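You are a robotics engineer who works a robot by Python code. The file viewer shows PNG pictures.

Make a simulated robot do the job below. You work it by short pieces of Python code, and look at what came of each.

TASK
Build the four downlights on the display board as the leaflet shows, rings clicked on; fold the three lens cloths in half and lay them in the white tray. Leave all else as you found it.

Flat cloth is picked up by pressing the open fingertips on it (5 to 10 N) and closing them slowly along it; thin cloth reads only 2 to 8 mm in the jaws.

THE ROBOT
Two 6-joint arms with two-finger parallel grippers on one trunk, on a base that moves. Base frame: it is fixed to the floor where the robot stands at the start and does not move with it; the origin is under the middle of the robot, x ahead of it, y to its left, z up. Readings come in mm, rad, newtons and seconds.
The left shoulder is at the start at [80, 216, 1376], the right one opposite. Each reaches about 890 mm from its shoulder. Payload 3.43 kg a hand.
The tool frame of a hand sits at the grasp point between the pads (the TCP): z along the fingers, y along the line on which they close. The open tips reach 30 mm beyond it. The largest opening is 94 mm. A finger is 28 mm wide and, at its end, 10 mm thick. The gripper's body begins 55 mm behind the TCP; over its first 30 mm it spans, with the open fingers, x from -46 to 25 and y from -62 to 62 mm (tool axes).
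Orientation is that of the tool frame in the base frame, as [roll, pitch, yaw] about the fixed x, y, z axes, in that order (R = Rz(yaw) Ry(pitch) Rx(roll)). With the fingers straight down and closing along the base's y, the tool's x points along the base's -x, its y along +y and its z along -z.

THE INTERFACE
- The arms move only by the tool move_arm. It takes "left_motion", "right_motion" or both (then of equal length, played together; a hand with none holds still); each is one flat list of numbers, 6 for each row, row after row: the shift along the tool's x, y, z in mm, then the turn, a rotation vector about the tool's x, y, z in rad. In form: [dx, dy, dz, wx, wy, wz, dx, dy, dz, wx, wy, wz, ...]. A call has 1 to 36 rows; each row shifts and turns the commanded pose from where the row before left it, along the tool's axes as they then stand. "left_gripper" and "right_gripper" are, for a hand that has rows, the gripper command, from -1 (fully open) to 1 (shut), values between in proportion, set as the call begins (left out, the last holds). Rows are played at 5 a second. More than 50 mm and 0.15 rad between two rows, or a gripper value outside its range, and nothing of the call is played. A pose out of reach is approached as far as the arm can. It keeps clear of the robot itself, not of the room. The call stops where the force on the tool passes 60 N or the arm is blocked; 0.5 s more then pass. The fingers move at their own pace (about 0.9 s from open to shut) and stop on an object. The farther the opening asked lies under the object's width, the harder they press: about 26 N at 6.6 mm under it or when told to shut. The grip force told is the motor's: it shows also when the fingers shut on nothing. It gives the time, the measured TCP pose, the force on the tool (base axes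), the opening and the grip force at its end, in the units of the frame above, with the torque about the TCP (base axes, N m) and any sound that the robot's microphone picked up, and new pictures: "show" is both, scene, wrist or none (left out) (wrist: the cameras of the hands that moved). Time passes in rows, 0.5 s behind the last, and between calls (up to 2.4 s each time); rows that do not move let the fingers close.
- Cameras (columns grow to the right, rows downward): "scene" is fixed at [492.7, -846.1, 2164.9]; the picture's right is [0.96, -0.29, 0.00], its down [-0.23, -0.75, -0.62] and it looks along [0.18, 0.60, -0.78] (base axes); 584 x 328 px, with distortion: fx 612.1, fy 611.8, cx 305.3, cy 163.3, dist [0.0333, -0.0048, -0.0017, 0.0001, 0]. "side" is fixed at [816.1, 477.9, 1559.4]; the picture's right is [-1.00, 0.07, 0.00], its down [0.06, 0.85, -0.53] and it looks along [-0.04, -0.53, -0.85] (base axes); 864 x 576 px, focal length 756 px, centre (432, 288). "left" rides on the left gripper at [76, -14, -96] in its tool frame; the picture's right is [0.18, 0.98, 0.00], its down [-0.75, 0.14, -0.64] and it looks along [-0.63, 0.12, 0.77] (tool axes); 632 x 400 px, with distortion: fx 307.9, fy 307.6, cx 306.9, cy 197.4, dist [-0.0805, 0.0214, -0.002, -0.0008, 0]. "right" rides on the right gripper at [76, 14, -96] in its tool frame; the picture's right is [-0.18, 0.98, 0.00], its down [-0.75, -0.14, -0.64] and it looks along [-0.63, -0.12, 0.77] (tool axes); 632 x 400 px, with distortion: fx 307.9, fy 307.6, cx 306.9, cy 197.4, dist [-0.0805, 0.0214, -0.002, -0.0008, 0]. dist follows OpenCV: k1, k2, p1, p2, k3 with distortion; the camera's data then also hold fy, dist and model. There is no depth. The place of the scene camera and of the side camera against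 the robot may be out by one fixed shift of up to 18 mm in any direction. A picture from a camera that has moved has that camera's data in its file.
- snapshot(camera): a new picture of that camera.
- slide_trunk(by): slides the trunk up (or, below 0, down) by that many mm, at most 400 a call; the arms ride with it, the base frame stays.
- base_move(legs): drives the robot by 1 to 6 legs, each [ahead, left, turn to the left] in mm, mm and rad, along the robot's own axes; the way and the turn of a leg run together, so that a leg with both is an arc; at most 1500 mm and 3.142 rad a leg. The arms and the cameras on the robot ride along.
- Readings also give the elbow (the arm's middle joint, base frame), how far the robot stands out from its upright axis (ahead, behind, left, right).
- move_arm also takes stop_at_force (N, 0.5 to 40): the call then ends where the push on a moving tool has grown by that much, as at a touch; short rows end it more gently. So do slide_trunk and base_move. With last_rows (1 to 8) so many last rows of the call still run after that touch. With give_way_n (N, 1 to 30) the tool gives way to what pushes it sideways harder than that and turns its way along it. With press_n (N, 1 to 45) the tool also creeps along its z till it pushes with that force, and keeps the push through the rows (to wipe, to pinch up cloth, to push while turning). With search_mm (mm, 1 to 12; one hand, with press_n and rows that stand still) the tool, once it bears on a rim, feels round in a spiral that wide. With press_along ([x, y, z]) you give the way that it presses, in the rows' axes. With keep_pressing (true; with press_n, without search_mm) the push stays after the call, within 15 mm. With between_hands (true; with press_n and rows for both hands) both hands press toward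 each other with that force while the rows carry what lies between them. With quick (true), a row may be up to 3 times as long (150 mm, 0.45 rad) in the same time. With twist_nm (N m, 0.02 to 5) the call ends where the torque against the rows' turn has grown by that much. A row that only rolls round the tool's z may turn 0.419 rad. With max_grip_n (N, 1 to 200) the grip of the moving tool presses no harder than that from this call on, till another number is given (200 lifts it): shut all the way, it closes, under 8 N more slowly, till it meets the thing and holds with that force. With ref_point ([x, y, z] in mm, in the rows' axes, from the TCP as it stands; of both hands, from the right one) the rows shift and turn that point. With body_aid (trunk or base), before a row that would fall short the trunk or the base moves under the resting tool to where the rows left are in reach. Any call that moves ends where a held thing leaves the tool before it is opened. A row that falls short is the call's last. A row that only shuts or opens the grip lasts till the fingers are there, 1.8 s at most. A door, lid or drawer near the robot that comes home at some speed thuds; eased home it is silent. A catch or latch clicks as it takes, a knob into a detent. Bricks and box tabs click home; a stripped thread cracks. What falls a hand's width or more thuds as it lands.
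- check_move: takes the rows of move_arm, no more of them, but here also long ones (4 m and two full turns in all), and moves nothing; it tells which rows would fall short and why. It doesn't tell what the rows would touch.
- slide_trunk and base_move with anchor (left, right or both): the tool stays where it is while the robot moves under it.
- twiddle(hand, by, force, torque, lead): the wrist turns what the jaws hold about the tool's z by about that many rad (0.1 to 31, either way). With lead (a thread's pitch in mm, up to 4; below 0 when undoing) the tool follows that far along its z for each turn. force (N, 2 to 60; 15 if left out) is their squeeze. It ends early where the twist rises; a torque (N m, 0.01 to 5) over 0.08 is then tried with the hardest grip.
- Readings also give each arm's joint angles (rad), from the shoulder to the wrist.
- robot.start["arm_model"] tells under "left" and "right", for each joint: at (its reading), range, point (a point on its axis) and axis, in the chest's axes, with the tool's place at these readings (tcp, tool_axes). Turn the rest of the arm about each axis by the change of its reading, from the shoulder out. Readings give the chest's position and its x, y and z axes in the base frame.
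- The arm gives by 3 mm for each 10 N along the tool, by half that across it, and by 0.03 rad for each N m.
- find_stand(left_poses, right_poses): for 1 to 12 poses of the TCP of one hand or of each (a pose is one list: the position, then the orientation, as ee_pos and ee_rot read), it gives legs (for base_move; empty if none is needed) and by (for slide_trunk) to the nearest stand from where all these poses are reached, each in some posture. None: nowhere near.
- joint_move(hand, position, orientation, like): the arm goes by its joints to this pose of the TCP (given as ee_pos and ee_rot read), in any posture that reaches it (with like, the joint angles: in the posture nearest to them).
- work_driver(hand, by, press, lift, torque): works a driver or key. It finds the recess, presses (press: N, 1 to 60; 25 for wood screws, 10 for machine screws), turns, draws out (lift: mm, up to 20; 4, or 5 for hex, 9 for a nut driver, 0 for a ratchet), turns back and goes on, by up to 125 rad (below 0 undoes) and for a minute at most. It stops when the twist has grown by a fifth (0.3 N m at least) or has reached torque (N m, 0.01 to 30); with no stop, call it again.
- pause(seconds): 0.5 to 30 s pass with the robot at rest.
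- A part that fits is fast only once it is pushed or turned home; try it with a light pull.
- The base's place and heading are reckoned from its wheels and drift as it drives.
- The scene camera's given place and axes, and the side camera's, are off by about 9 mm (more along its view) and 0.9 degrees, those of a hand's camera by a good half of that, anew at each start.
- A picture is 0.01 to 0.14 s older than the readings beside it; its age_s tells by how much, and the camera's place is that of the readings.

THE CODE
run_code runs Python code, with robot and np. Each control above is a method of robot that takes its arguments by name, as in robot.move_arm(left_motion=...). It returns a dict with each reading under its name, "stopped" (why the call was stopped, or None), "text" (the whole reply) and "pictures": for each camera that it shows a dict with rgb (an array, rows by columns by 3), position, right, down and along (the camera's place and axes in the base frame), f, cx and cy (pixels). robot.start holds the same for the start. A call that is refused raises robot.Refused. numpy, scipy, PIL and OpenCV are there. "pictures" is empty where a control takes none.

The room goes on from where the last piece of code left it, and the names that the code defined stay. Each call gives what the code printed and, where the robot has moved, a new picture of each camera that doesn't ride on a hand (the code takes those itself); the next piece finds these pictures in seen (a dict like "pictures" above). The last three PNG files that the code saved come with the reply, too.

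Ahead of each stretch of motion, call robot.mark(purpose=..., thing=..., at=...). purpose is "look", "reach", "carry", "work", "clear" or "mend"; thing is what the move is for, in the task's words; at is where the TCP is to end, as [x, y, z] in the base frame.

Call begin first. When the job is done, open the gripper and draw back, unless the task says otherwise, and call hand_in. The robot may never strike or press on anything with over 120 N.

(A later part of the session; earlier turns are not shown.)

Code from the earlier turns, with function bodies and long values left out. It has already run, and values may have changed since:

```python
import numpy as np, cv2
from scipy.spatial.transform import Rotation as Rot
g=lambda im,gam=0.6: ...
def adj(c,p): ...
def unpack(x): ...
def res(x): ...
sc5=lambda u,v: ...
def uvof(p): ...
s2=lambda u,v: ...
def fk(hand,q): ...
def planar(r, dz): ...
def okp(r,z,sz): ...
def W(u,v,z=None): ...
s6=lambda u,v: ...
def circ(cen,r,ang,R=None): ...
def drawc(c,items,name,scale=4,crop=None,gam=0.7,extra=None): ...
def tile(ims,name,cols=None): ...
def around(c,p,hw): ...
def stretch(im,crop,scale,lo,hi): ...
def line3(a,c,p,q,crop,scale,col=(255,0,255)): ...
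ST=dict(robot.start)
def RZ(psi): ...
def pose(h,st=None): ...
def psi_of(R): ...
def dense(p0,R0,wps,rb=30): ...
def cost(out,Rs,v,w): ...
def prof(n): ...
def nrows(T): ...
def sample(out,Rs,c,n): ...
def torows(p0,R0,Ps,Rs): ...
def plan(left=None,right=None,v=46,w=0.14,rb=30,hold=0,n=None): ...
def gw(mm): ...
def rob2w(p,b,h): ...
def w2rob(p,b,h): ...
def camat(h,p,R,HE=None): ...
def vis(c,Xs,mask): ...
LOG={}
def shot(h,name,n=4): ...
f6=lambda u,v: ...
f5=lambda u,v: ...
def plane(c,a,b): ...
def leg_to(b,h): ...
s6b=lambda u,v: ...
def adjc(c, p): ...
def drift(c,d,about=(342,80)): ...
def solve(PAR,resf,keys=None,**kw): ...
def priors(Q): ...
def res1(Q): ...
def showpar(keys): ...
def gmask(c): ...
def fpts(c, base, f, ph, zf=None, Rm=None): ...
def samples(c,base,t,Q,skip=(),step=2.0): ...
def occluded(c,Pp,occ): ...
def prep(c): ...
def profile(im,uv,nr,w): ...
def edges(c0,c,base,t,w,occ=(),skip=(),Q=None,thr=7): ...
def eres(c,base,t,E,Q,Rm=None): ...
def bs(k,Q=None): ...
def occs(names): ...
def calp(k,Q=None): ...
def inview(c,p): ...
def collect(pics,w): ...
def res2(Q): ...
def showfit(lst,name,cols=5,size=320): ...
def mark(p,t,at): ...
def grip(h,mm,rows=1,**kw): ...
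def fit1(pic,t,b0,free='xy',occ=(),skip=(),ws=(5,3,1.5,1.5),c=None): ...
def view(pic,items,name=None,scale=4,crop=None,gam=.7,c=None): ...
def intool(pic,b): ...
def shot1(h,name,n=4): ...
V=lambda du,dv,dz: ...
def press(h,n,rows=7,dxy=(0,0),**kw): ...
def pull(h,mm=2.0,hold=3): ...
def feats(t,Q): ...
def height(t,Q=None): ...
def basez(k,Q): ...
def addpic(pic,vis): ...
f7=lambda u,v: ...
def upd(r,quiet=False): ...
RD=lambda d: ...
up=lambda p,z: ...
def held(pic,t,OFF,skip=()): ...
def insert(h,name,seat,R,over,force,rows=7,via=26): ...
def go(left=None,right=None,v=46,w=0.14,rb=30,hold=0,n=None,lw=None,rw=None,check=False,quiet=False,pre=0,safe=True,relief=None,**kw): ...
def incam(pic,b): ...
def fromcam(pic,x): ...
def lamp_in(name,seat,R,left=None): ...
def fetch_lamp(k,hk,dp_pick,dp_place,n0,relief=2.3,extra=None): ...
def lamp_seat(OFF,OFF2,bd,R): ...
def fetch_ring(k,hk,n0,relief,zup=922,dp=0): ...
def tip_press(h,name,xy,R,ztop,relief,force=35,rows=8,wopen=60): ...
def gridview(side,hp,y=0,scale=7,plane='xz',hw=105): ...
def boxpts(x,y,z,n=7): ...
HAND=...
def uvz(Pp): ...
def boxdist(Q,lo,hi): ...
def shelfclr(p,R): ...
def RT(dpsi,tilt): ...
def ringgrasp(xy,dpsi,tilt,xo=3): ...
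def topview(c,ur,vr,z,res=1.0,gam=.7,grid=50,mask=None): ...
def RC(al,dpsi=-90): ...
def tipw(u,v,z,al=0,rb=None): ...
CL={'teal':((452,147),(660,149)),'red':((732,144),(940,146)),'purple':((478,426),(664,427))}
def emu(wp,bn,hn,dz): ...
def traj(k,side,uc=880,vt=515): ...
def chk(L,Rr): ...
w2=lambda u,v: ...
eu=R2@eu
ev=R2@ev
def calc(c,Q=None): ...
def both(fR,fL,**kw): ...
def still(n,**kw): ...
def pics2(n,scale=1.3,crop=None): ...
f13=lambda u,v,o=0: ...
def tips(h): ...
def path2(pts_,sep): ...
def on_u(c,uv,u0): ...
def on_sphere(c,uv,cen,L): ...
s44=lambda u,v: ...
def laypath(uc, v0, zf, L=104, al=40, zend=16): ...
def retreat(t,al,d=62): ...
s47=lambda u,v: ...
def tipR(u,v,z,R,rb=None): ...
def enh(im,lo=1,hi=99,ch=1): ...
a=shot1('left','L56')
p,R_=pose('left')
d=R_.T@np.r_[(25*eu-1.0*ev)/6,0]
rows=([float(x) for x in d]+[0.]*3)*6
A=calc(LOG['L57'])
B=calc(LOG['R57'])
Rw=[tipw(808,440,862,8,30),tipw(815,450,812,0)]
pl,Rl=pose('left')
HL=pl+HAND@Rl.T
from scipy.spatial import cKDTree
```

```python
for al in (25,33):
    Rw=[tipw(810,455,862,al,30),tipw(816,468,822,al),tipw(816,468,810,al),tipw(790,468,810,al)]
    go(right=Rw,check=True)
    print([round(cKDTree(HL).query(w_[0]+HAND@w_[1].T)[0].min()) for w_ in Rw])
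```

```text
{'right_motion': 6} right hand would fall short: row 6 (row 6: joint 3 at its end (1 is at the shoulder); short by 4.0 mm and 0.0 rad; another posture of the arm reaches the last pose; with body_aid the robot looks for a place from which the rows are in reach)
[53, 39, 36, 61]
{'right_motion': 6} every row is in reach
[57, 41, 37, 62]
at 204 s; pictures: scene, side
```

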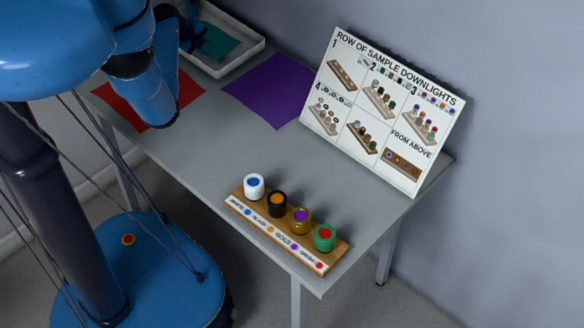

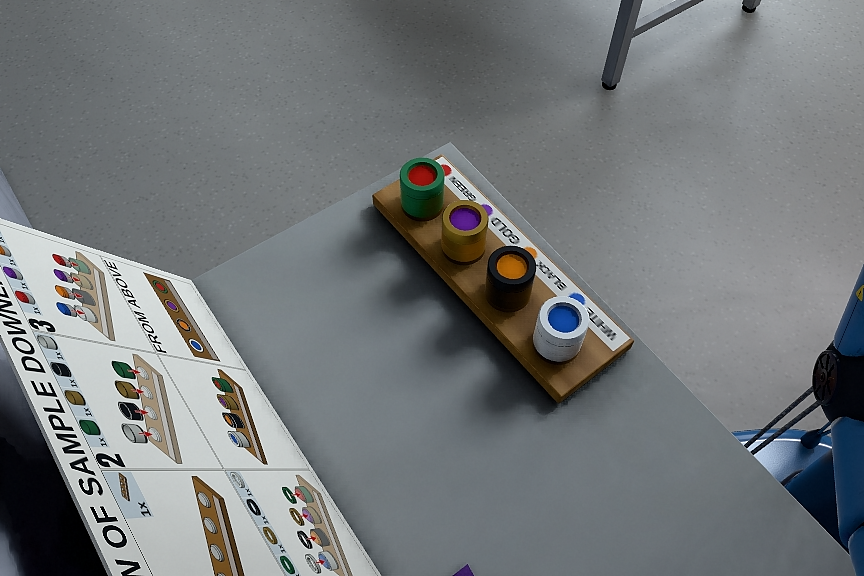

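```python
mark('mend','teal lens cloth',tipw(792,468,814,33)[0])
go(right=[tipw(810,455,858,33,30),tipw(816,468,820,33)],v=24)
p,R_=pose('right'); dn=[float(x) for x in R_.T@[0,0,-1.]]
r=upd(robot.move_arm(right_motion=[0.]*6*6,press_n=6,press_along=dn))
print(tips('left'),tips('right'))
pics2(58)
```

```text
t=206.3 stopped=None chest z 1365.3
 l: [620.9 912.8 835.6] uv=[1015.76  477.63] dpsi=0.2 tilt=0.2 F=[0.5, -1.7, 6.5] w=0.0 g=19.3
 r: [701.  728.6 846.3] uv=[816.57 451.77] dpsi=-89.9 tilt=33.0 F=[0.1, 0.4, 3.5] w=19.8 g=0.0
t=207.8 stopped=None chest z 1365.3
 l: [620.8 912.9 835.6] uv=[1015.89  477.59] dpsi=0.2 tilt=0.2 F=[0.5, -1.3, 5.9] w=0.0 g=18.7
 r: [700.1 727.8 842.7] uv=[816.34 450.59] dpsi=-89.9 tilt=33.0 F=[0.3, 1.0, 4.8] w=19.5 g=0.1
[1016.01  477.59  804.6 ] [816.43 467.46 816.7 ]
at 208 s; pictures: scene, side, a.png
```

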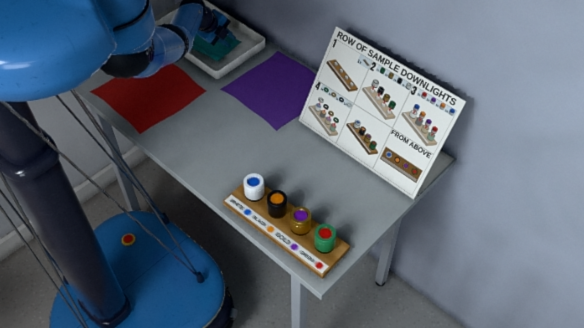

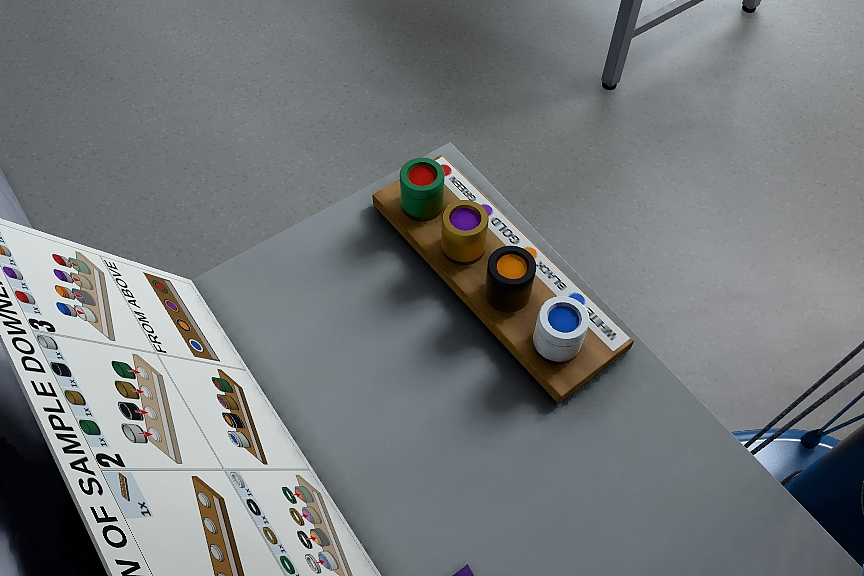

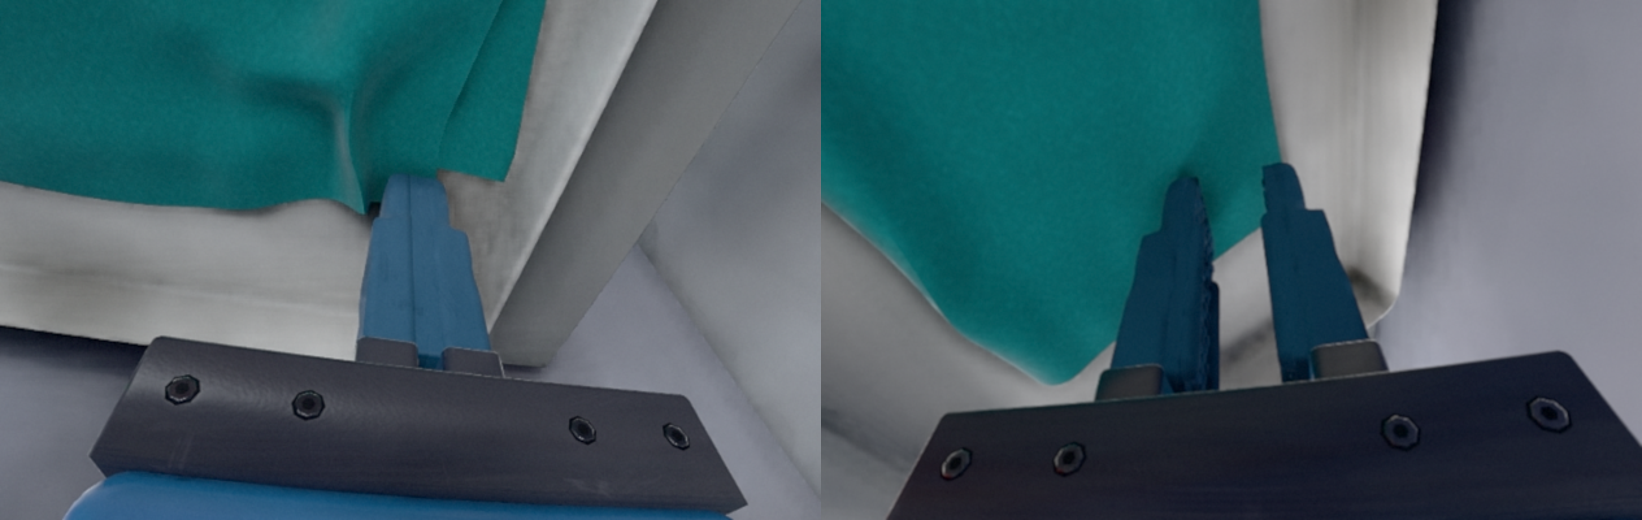

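```python
p,R_=pose('right'); d=R_.T@np.r_[-24*eu/6,0]
r=upd(robot.move_arm(right_motion=[0.]*6+([float(x) for x in d]+[0.]*3)*6,press_n=7,press_along=dn))
print(tips('left'),tips('right'))
pics2(59)
A=calc(LOG['L59']); B=calc(LOG['R59'])
tile([topview(A,(820,1070),(310,560),806,0.4),topview(B,(720,970),(310,560),807,0.4)],'t')
```

```text
t=209.5 stopped=None chest z 1365.3
 l: [620.7 912.5 835.6] uv=[1015.6  477.3] dpsi=0.2 tilt=0.1 F=[1.0, -1.8, 5.4] w=0.0 g=19.1
 r: [711.6 709.5 842.5] uv=[794.73 451.06] dpsi=-89.9 tilt=33.1 F=[-1.4, 2.7, 6.4] w=19.1 g=0.0
[1015.65  477.36  804.6 ] [794.9  467.98 816.53]
at 210 s; pictures: scene, side, a.png, t.png
```

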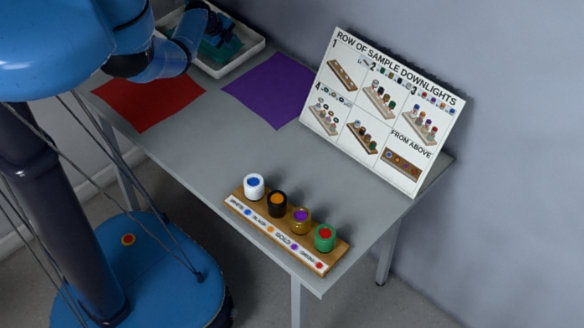

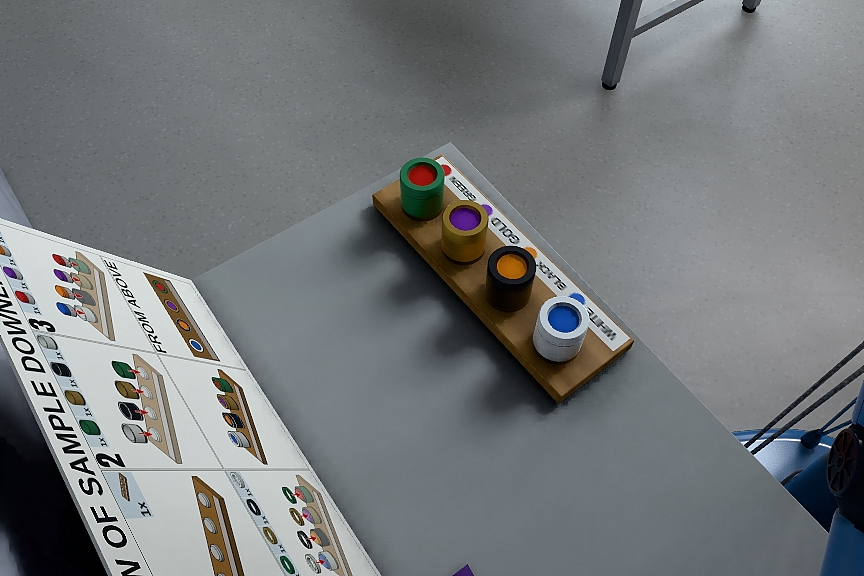

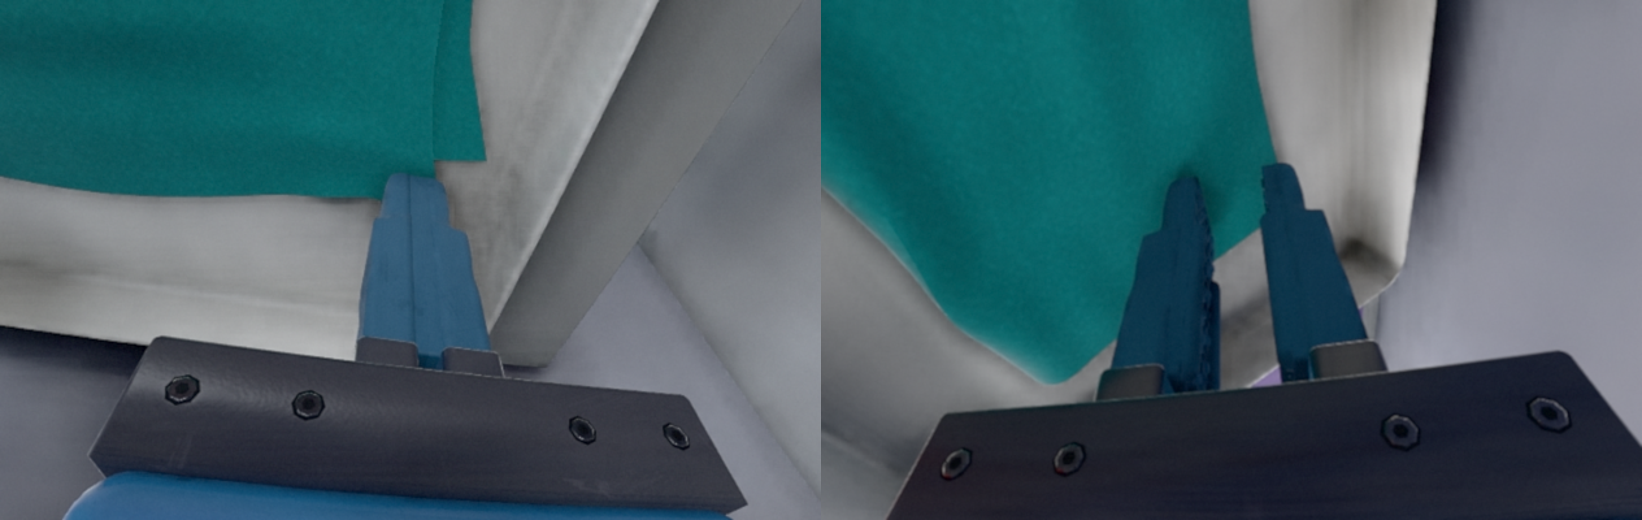

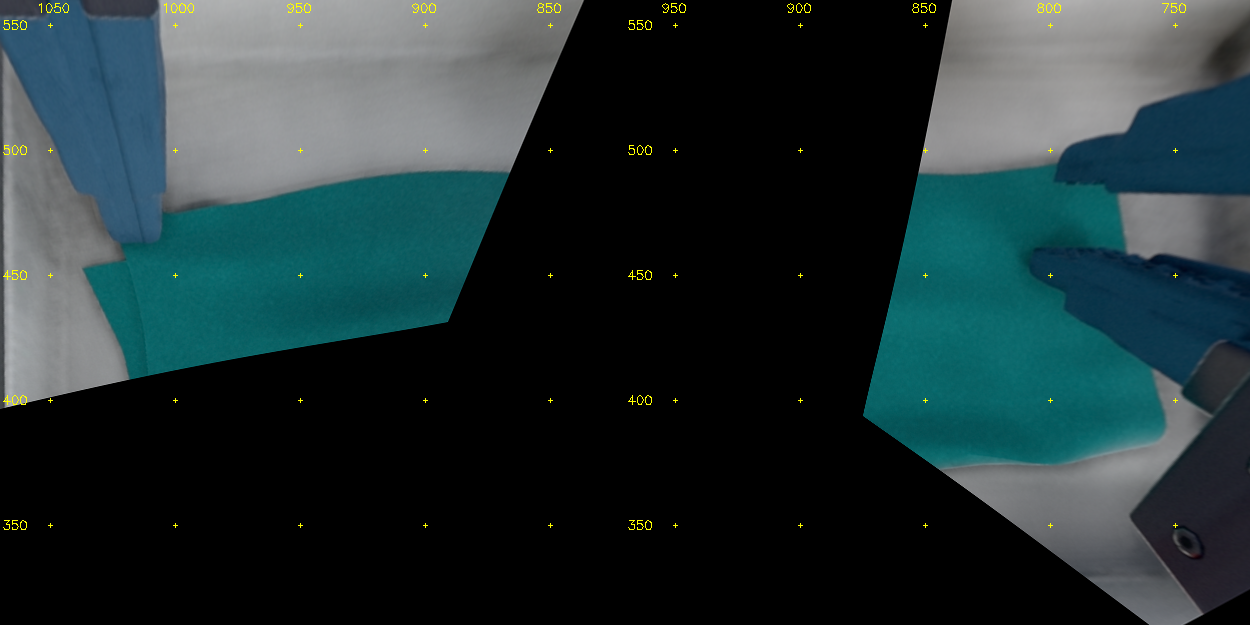

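```python
mark('clear','teal lens cloth',tipR(990,425,885,RD(-15))[0])
both([tipw(795,466,845,33,14),tipw(782,395,882,26)],[tipR(1015,477,840,RD(0),14),tipR(990,425,888,RD(-15))],v=22,lw=56,rw=56,relief={'left':2,'right':2},pre=0) if False else None
Rw=[tipw(795,466,850,33,14),tipw(782,395,885,26)]; Lw=[tipR(1015,477,842,RD(0),14),tipR(990,425,888,RD(-15))]
both(Rw,Lw,v=22)
print(tips('left'),tips('right'))
pics2(60)
A=calc(LOG['L60']); B=calc(LOG['R60'])
tile([topview(A,(740,1070),(310,560),807,0.4),topview(B,(720,970),(310,560),807,0.4)],'t')
```

```text
t=211.5 stopped=None chest z 1365.2
 l: [588.5 863.5 916.6] uv=[990.09 424.51] dpsi=-15.2 tilt=0.4 F=[0.2, 2.6, 0.6] w=0.0 g=18.0
 r: [659.2 662.  909.3] uv=[780.88 381.7 ] dpsi=-90.0 tilt=25.7 F=[0.0, 0.9, 0.6] w=19.8 g=0.1
[990.2  424.31 885.6 ] [780.63 395.15 881.37]
at 211 s; pictures: scene, side, a.png, t.png
```

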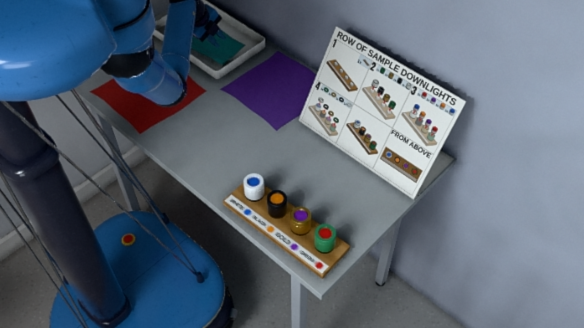

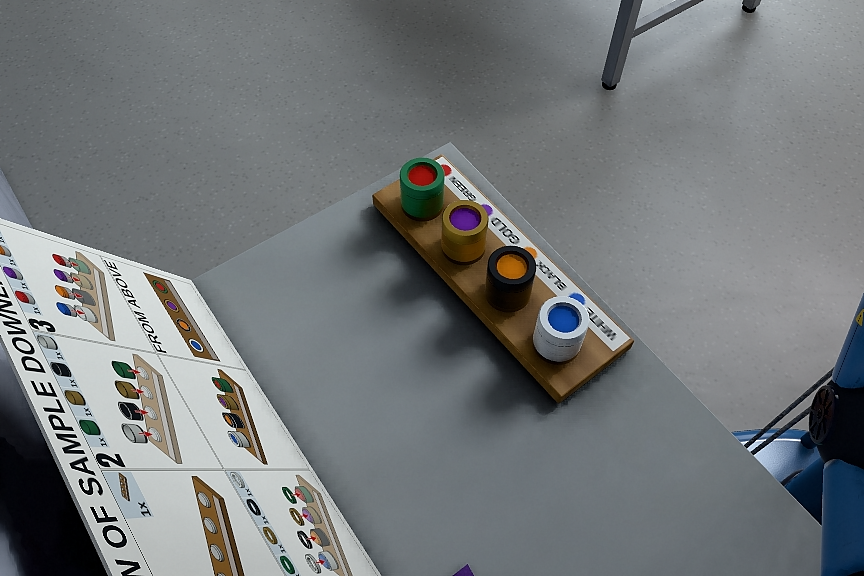

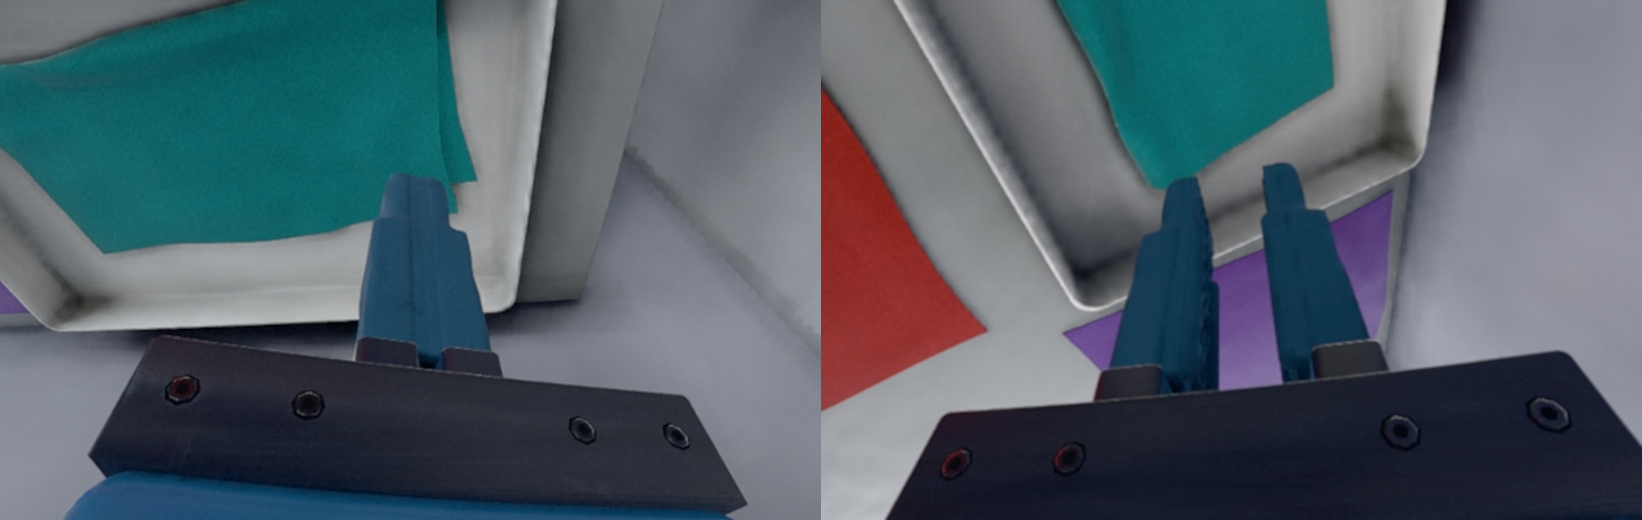

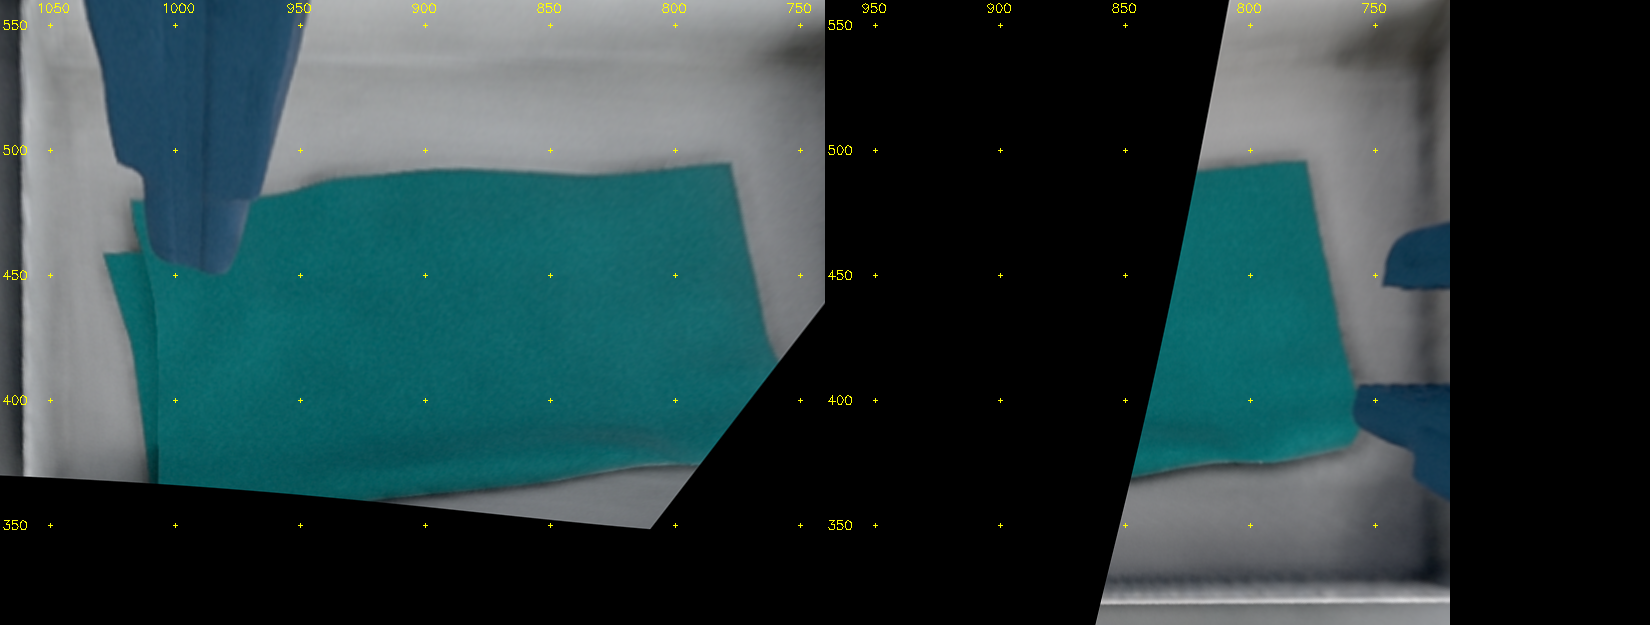

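```python
(ur,vr),(ul,vl)=CL['red']
Rw=[tipw(752,260,880,10,50),tipw(ur,vr,852,0)]
Lw=[tipR(955,270,880,RD(-80),50),tipw(ul,vl,852,0)]
both(Rw,Lw,check=True)
p0,R0=pose('left'); out,Rs=dense(p0,R0,Lw+[tipw(ul,vl,800)],30)
Rs_=[r if isinstance(r,np.ndarray) else r.as_matrix() for r in Rs]
print(min(shelfclr(p,R) for p,R in zip(out,Rs_)), min(boxdist(uvz(p+HAND@R.T),(1033,-600,931),(1300,74,1100)) for p,R in zip(out,Rs_)))
print(both([tipw(ur,vr,852),tipw(ur,vr,798)],[Lw[0],tipw(ul,vl,852),tipw(ul,vl,798)],check=True))
```

```text
{'left_motion': 13, 'right_motion': 13} every row is in reach
36.000000000000085 36.000000000000085
{'left_motion': 14, 'right_motion': 14} every row is in reach
None
at 211 s; pictures: scene, side
```

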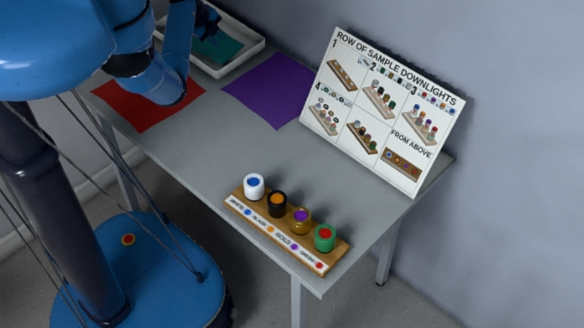

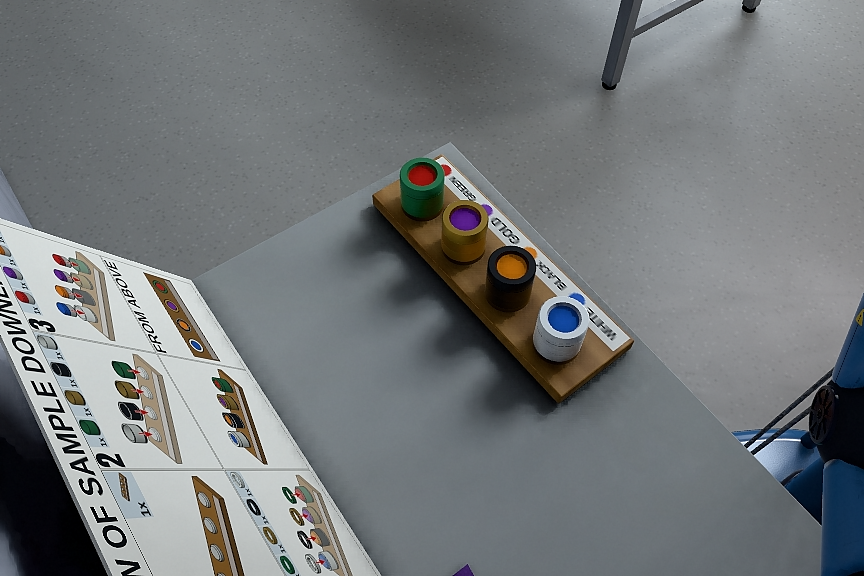

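```python
print([k for k in ST.keys()])
for h in('left','right'):
    e=np.array(ST[h+'_elbow']) if h+'_elbow' in ST else None
    for k in ST:
        if 'elbow' in k and h in k: e=np.array(ST[k],float); print(k,uvof(e),e[2])
print(ST['text'])
am=robot.start['arm_model']['left']; print(am)
```

```text
['stopped', 'text', 't', 'left_ee_pos', 'left_ee_rot', 'left_wrist_force', 'left_ft_torque', 'left_gripper_width', 'left_grip_force', 'left_joint angles', 'left_elbow', 'right_ee_pos', 'right_ee_rot', 'right_wrist_force', 'right_ft_torque', 'right_gripper_width', 'right_grip_force', 'right_joint angles', 'right_elbow', 'trunk travel left (down, up)', 'robot x, y, heading', 'stands out', 'chest position', 'chest axes', 'pictures', 'arm_model', "left joints allow a turn about the tool's z of", "right joints allow a turn about the tool's z of", 'left_mean force', 'right_mean force', 'stopped in row 7 (right hand)', 'heard']
left_elbow [919.94 116.24] 1079.0
right_elbow [573.1   53.18] 1063.0
t: 211.5
left_ee_pos: [588.5, 863.5, 916.6]
left_ee_rot: [3.14, -0.007, -2.868]
left_wrist_force: [0.2, 2.6, 0.6]
left_ft_torque: [-0.32, -0.02, -0.04]
left_gripper_width: 0.0
left_grip_force: 18.0
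left_joint angles: [0.213, 0.565, 0.0, 1.255, -0.003, -1.826, -0.489]
left_elbow: [360.0, 645.0, 1079.0]
right_ee_pos: [659.2, 662.0, 909.3]
right_ee_rot: [2.693, 0.009, 2.11]
right_wrist_force: [0.0, 0.9, 0.6]
right_ft_torque: [-0.14, 0.24, -0.35]
right_gripper_width: 19.8
right_grip_force: 0.1
right_joint angles: [-0.712, 0.49, 0.0, 1.295, -0.3, -1.449, 2.276]
right_elbow: [484.0, 315.0, 1063.0]
left joints allow a turn about the tool's z of: [2.443, -3.491]
right joints allow a turn about the tool's z of: [0.698, -5.236]
trunk travel left (down, up): [-697.0, 143.0]
robot x, y, heading: [242.9, 261.1, 0.55]
stands out: [660.0, 360.0, 380.0, 370.0]
chest position: [242.0, 263.4, 1365.2]
chest axes: [[0.8532, 0.5216, -0.0003], [-0.5216, 0.8532, 0.0], [0.0003, 0.0001, 1.0]]
{'at': [0.03979, 0.56566, 0.0, 1.38579, 0.00035, -1.9518, -0.03979], 'range': [[-1.8675, 1.8675], [-1.15192, 2.16421], [0.0, 0.0], [0.03491, 2.56563], [-2.86234, 2.86234], [-2.00713, 2.00713], [-3.00197, 3.00197]], 'point': [[79.6, 215.7, 102.1], [79.6, 215.6, 0.2], [137.9, 218.0, -91.5], [305.0, 224.6, -285.8], [413.0, 228.9, -282.4], [613.3, 236.8, -202.1], [613.3, 236.8, -272.1]], 'axis': [[-0.0003, 0.0, 1.0], [0.0397, -0.9992, 0.0], [0.0, 0.0, 0.0], [0.0397, -0.9992, 0.0], [-0.9275, -0.0369, -0.3719], [0.0396, -0.9992, 0.0003], [0.0, 0.0003, 1.0]], 'slides': [False, False, False, False, False, False, False], 'tcp': [613.3, 236.8, -407.1], 'tool_axes': [[-1.0, 0.0002, 0.0], [0.0002, 1.0, -0.0003], [0.0, -0.0003, -1.0]]}
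at 211 s; pictures: none, as the robot has not moved
```

```python
mark('reach','red lens cloth',tipw(ul,vl,801)[0])
both(Rw,Lw,lw=52,rw=52)
print(tips('left'),tips('right'))
pics2(61)
A=calc(LOG['L61']); B=calc(LOG['R61'])
tile([topview(A,(680,1000),(-10,300),801,0.45),topview(B,(680,1000),(-10,300),801,0.45)],'t')
```

```text
t=214.6 stopped=None chest z 1365.3
 l: [376.2 677.  883.2] uv=[939.08 146.57] dpsi=-89.8 tilt=0.2 F=[1.3, -0.9, -1.3] w=51.8 g=0.1
 r: [480.7 497.8 882.5] uv=[731.65 144.22] dpsi=-90.0 tilt=0.3 F=[0.5, -1.2, 0.8] w=51.8 g=0.0
[939.08 146.68 852.2 ] [731.74 144.33 851.5 ]
at 215 s; pictures: scene, side, a.png, t.png
```

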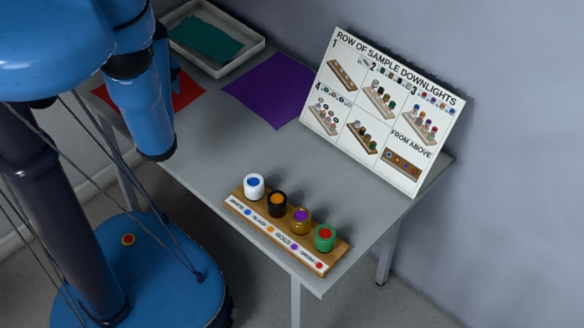

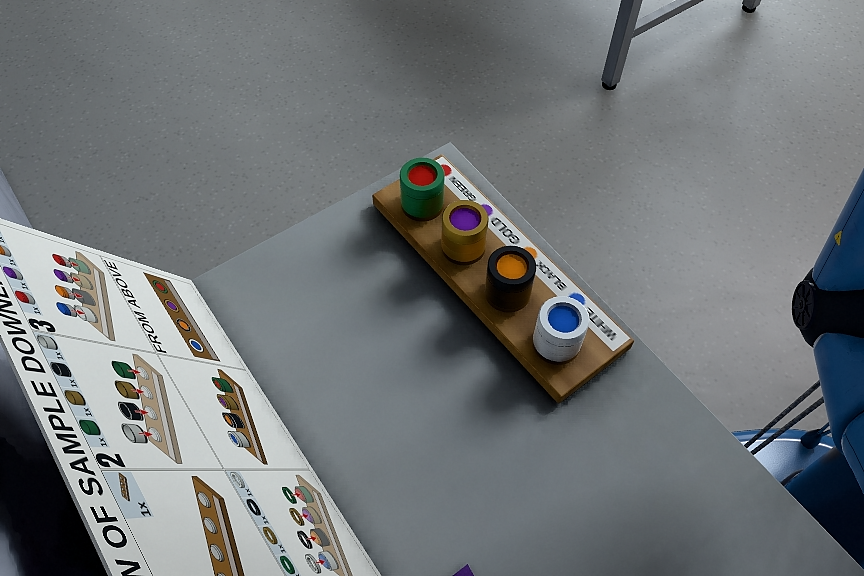

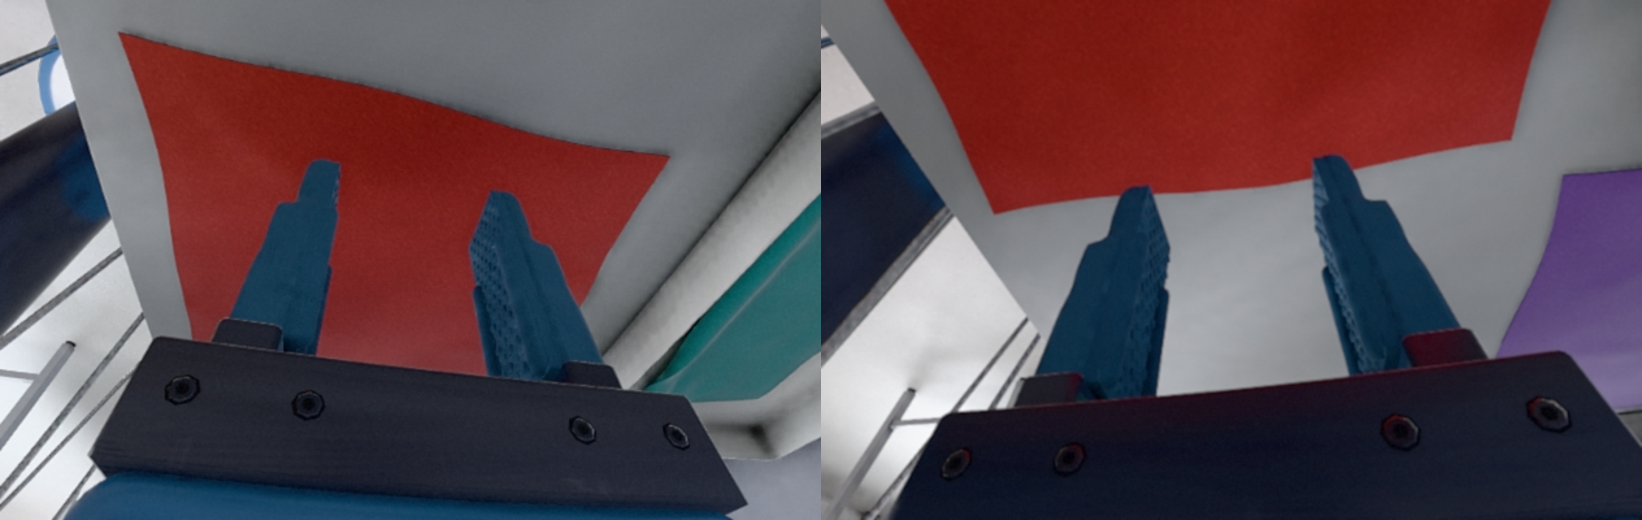

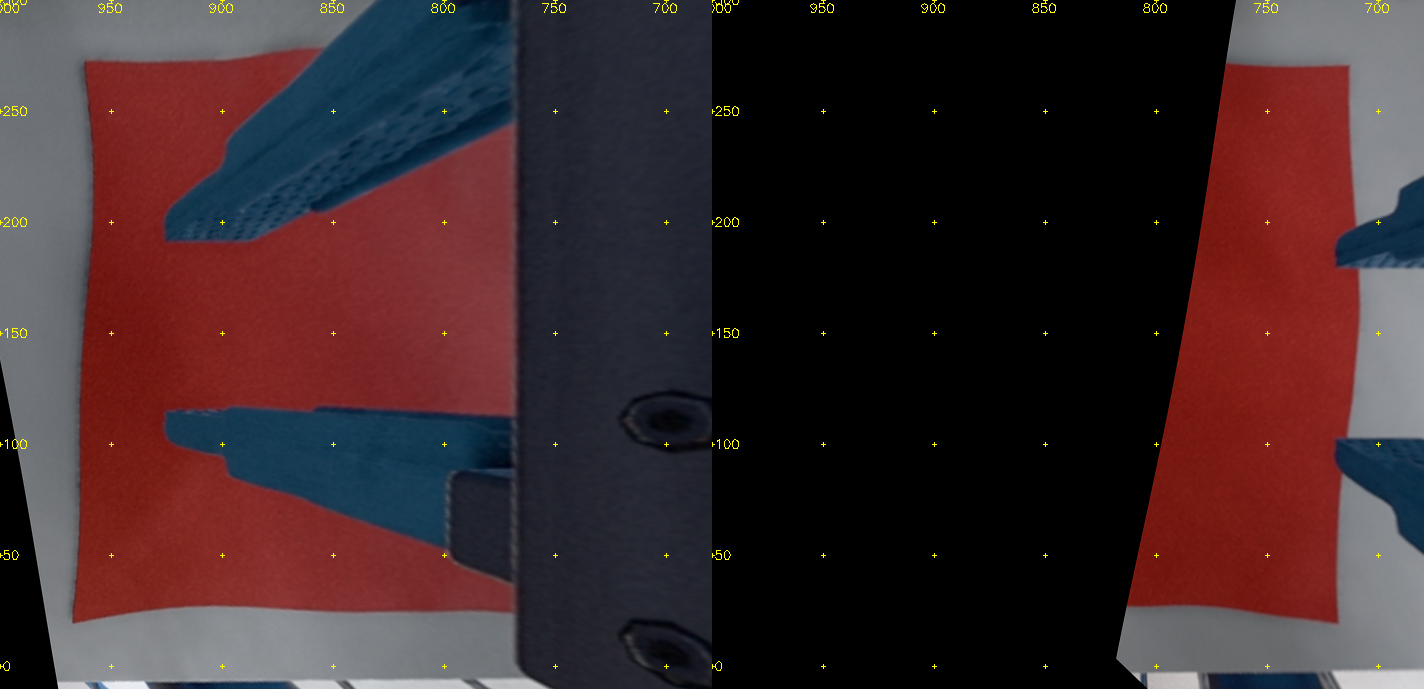

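```python
both([tipw(734,145.5,805.5)],[tipw(941,147,805.5)],v=20)
still(5,press_n=7); still(3,press_n=8)
print(tips('left'),tips('right'))
for h in('left','right'): print(h,ST[h+'_ft_torque'],ST[h+'_ee_rot'], np.round(np.degrees(Rot.from_matrix(RC(0).T@pose(h)[1]).as_rotvec()),2))
pics2(62)
```

```text
t=215.8 stopped=None chest z 1365.3
 l: [375.6 679.2 835.5] uv=[941.27 147.18] dpsi=-90.3 tilt=0.1 F=[-0.5, 0.5, -0.8] w=51.8 g=0.1
 r: [480.5 500.  836.6] uv=[733.64 145.17] dpsi=-90.0 tilt=0.0 F=[0.0, -0.6, 0.7] w=51.8 g=0.1
t=217.1 stopped=None chest z 1365.3
 l: [375.6 679.1 831.5] uv=[941.19 147.13] dpsi=-90.3 tilt=0.1 F=[-0.1, -2.1, 8.3] w=51.8 g=0.0
 r: [480.5 500.3 831.8] uv=[733.9  145.33] dpsi=-90.0 tilt=0.1 F=[0.0, -0.9, 6.1] w=51.8 g=0.1
t=217.9 stopped=None chest z 1365.3
 l: [375.6 679.1 831.5] uv=[941.19 147.13] dpsi=-90.3 tilt=0.1 F=[0.2, -1.5, 7.6] w=51.8 g=0.1
 r: [480.5 500.4 831.7] uv=[733.98 145.38] dpsi=-90.0 tilt=0.1 F=[-0.1, -1.6, 8.8] w=51.8 g=0.1
[941.25 147.12 800.5 ] [733.98 145.43 800.7 ]
left [0.33, 0.01, 0.17] [3.142, -0.002, 2.105] [0.02 0.11 0.29]
right [0.06, -0.01, 0.03] [3.14, 0.0, 2.11] [-0.09 -0.    0.  ]
at 218 s; pictures: scene, side, a.png
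```

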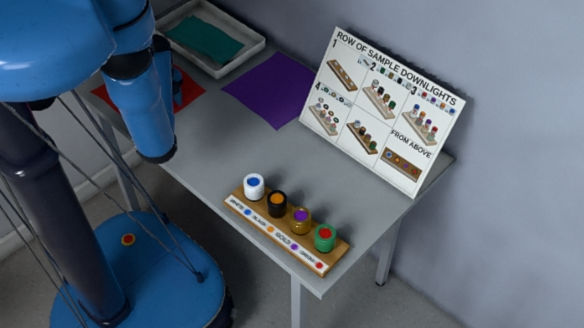

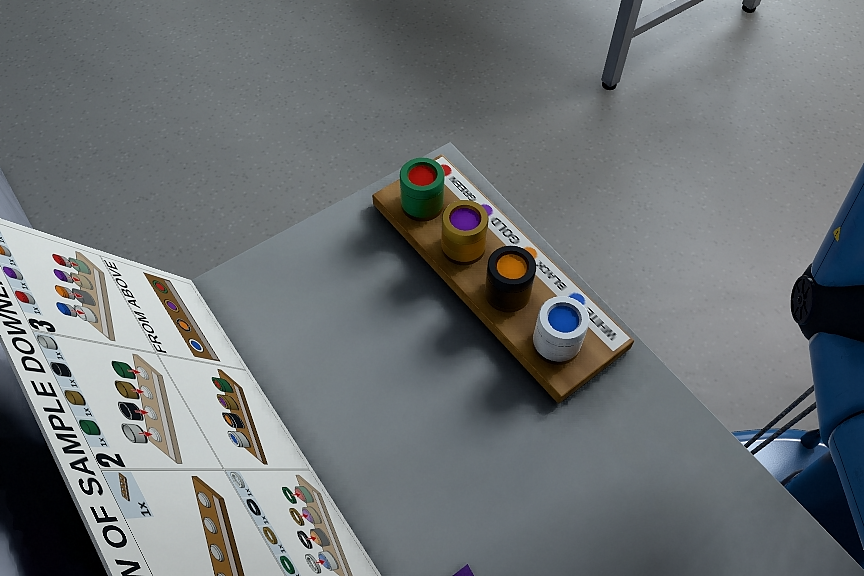

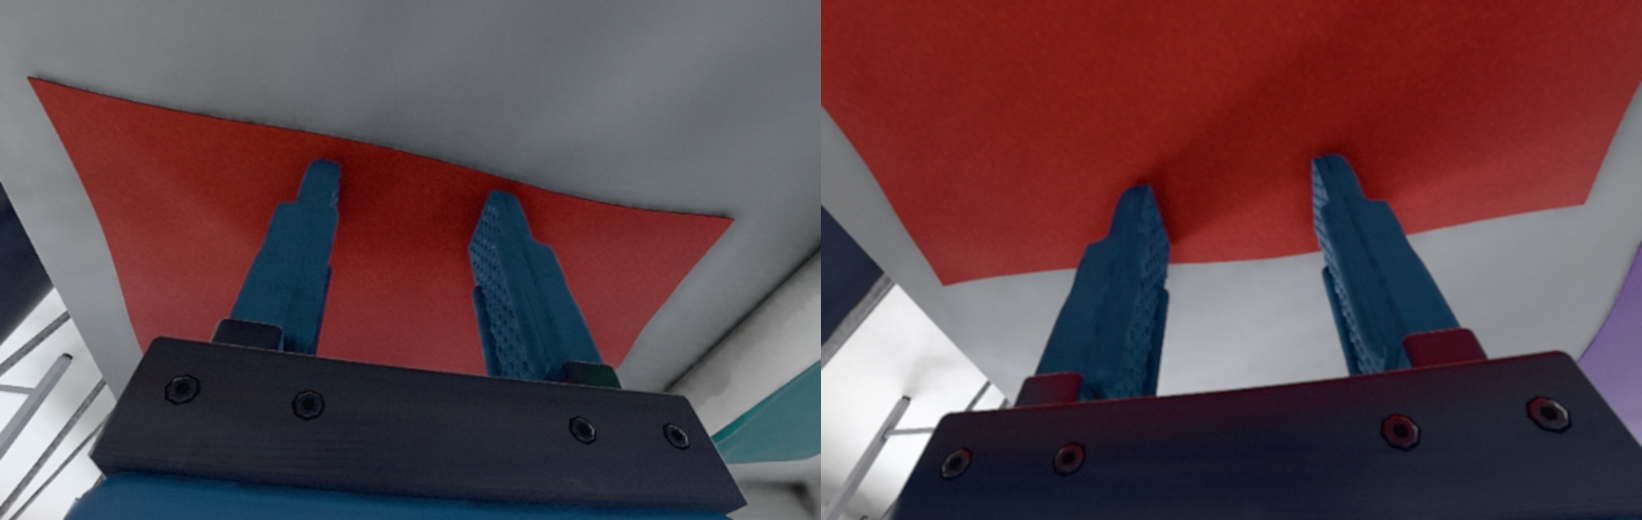

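```python
still(8,press_n=8,left_gripper=1,right_gripper=1,max_grip_n=25)
print(tips('left'),tips('right'))
pics2(63)
A=calc(LOG['L63']); B=calc(LOG['R63'])
tile([topview(A,(800,1000),(-10,300),801,0.45),topview(B,(680,880),(-10,300),801,0.45)],'t')
```

```text
t=224.5 stopped=None chest z 1365.3
 l: [374.3 678.4 831.4] uv=[941.25 145.66] dpsi=-90.2 tilt=0.2 F=[-2.0, -2.5, 8.1] w=5.9 g=3.6
 r: [479.4 500.9 831.7] uv=[734.97 144.69] dpsi=-90.0 tilt=0.3 F=[-0.5, -1.3, 7.7] w=2.6 g=25.0
[941.32 145.55 800.4 ] [734.82 144.74 800.7 ]
at 225 s; pictures: scene, side, a.png, t.png
```

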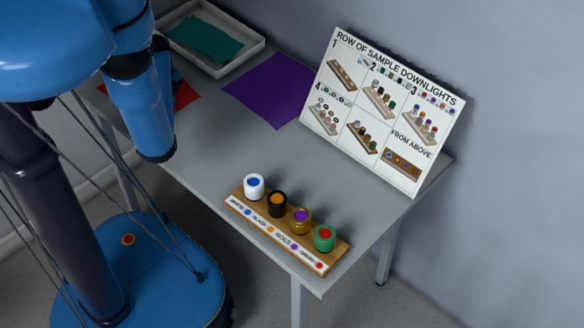

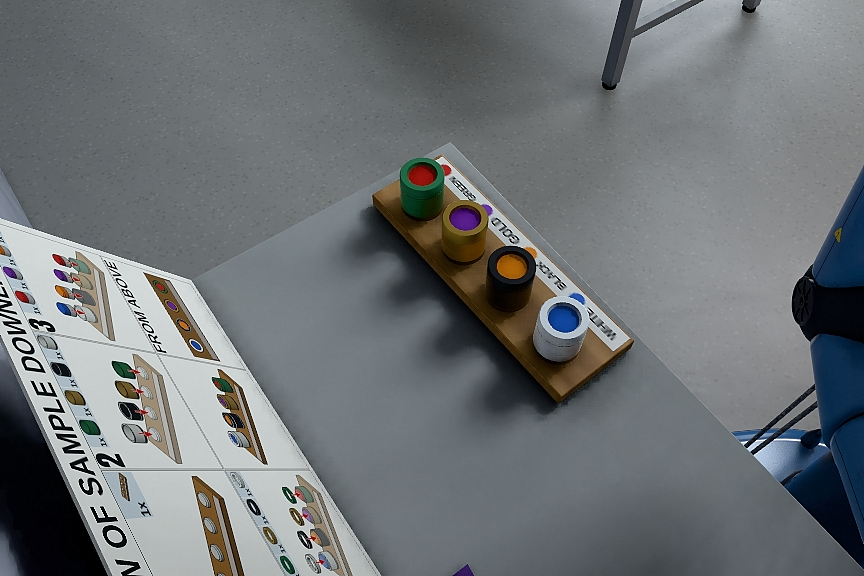

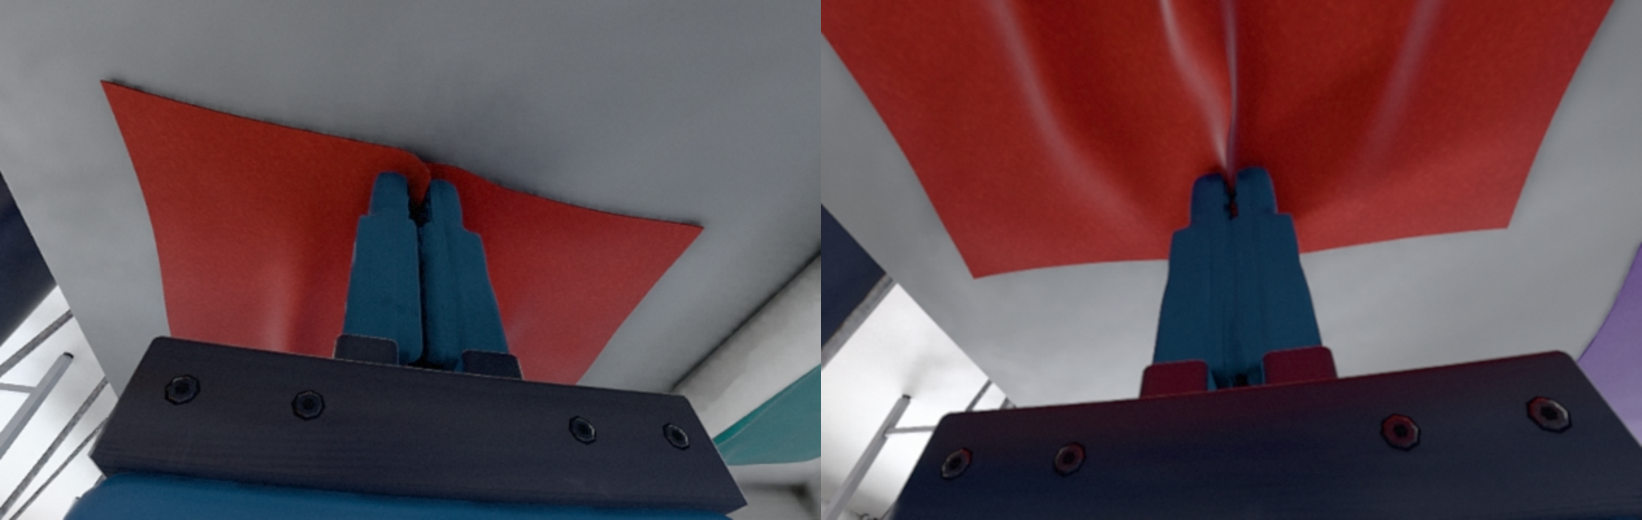

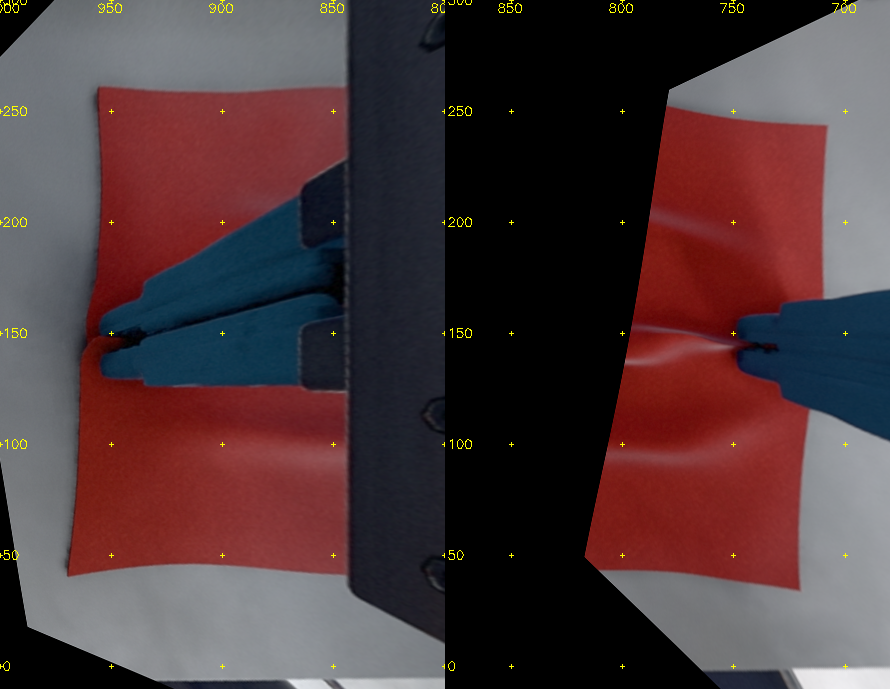

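```python
mark('carry','red lens cloth',tipw(990,390,830,40)[0])
both([tipw(735,145,843)],[tipw(941,145.5,843)],v=14,pre=2,relief={'left':2,'right':2},lw=0,rw=0,max_grip_n=200)
print(tips('left'),tips('right'))
pics2(64)
```

```text
t=226.2 stopped=None chest z 1365.2
 l: [375.2 679.4 873.7] uv=[941.65 146.94] dpsi=-90.2 tilt=0.4 F=[2.1, -1.2, 1.9] w=2.3 g=26.3
 r: [480.6 500.6 872.9] uv=[734.1  145.57] dpsi=-90.0 tilt=0.4 F=[0.4, -0.8, -0.2] w=2.6 g=25.5
[941.5  147.05 842.7 ] [734.19 145.4  841.9 ]
at 226 s; pictures: scene, side, a.png
```

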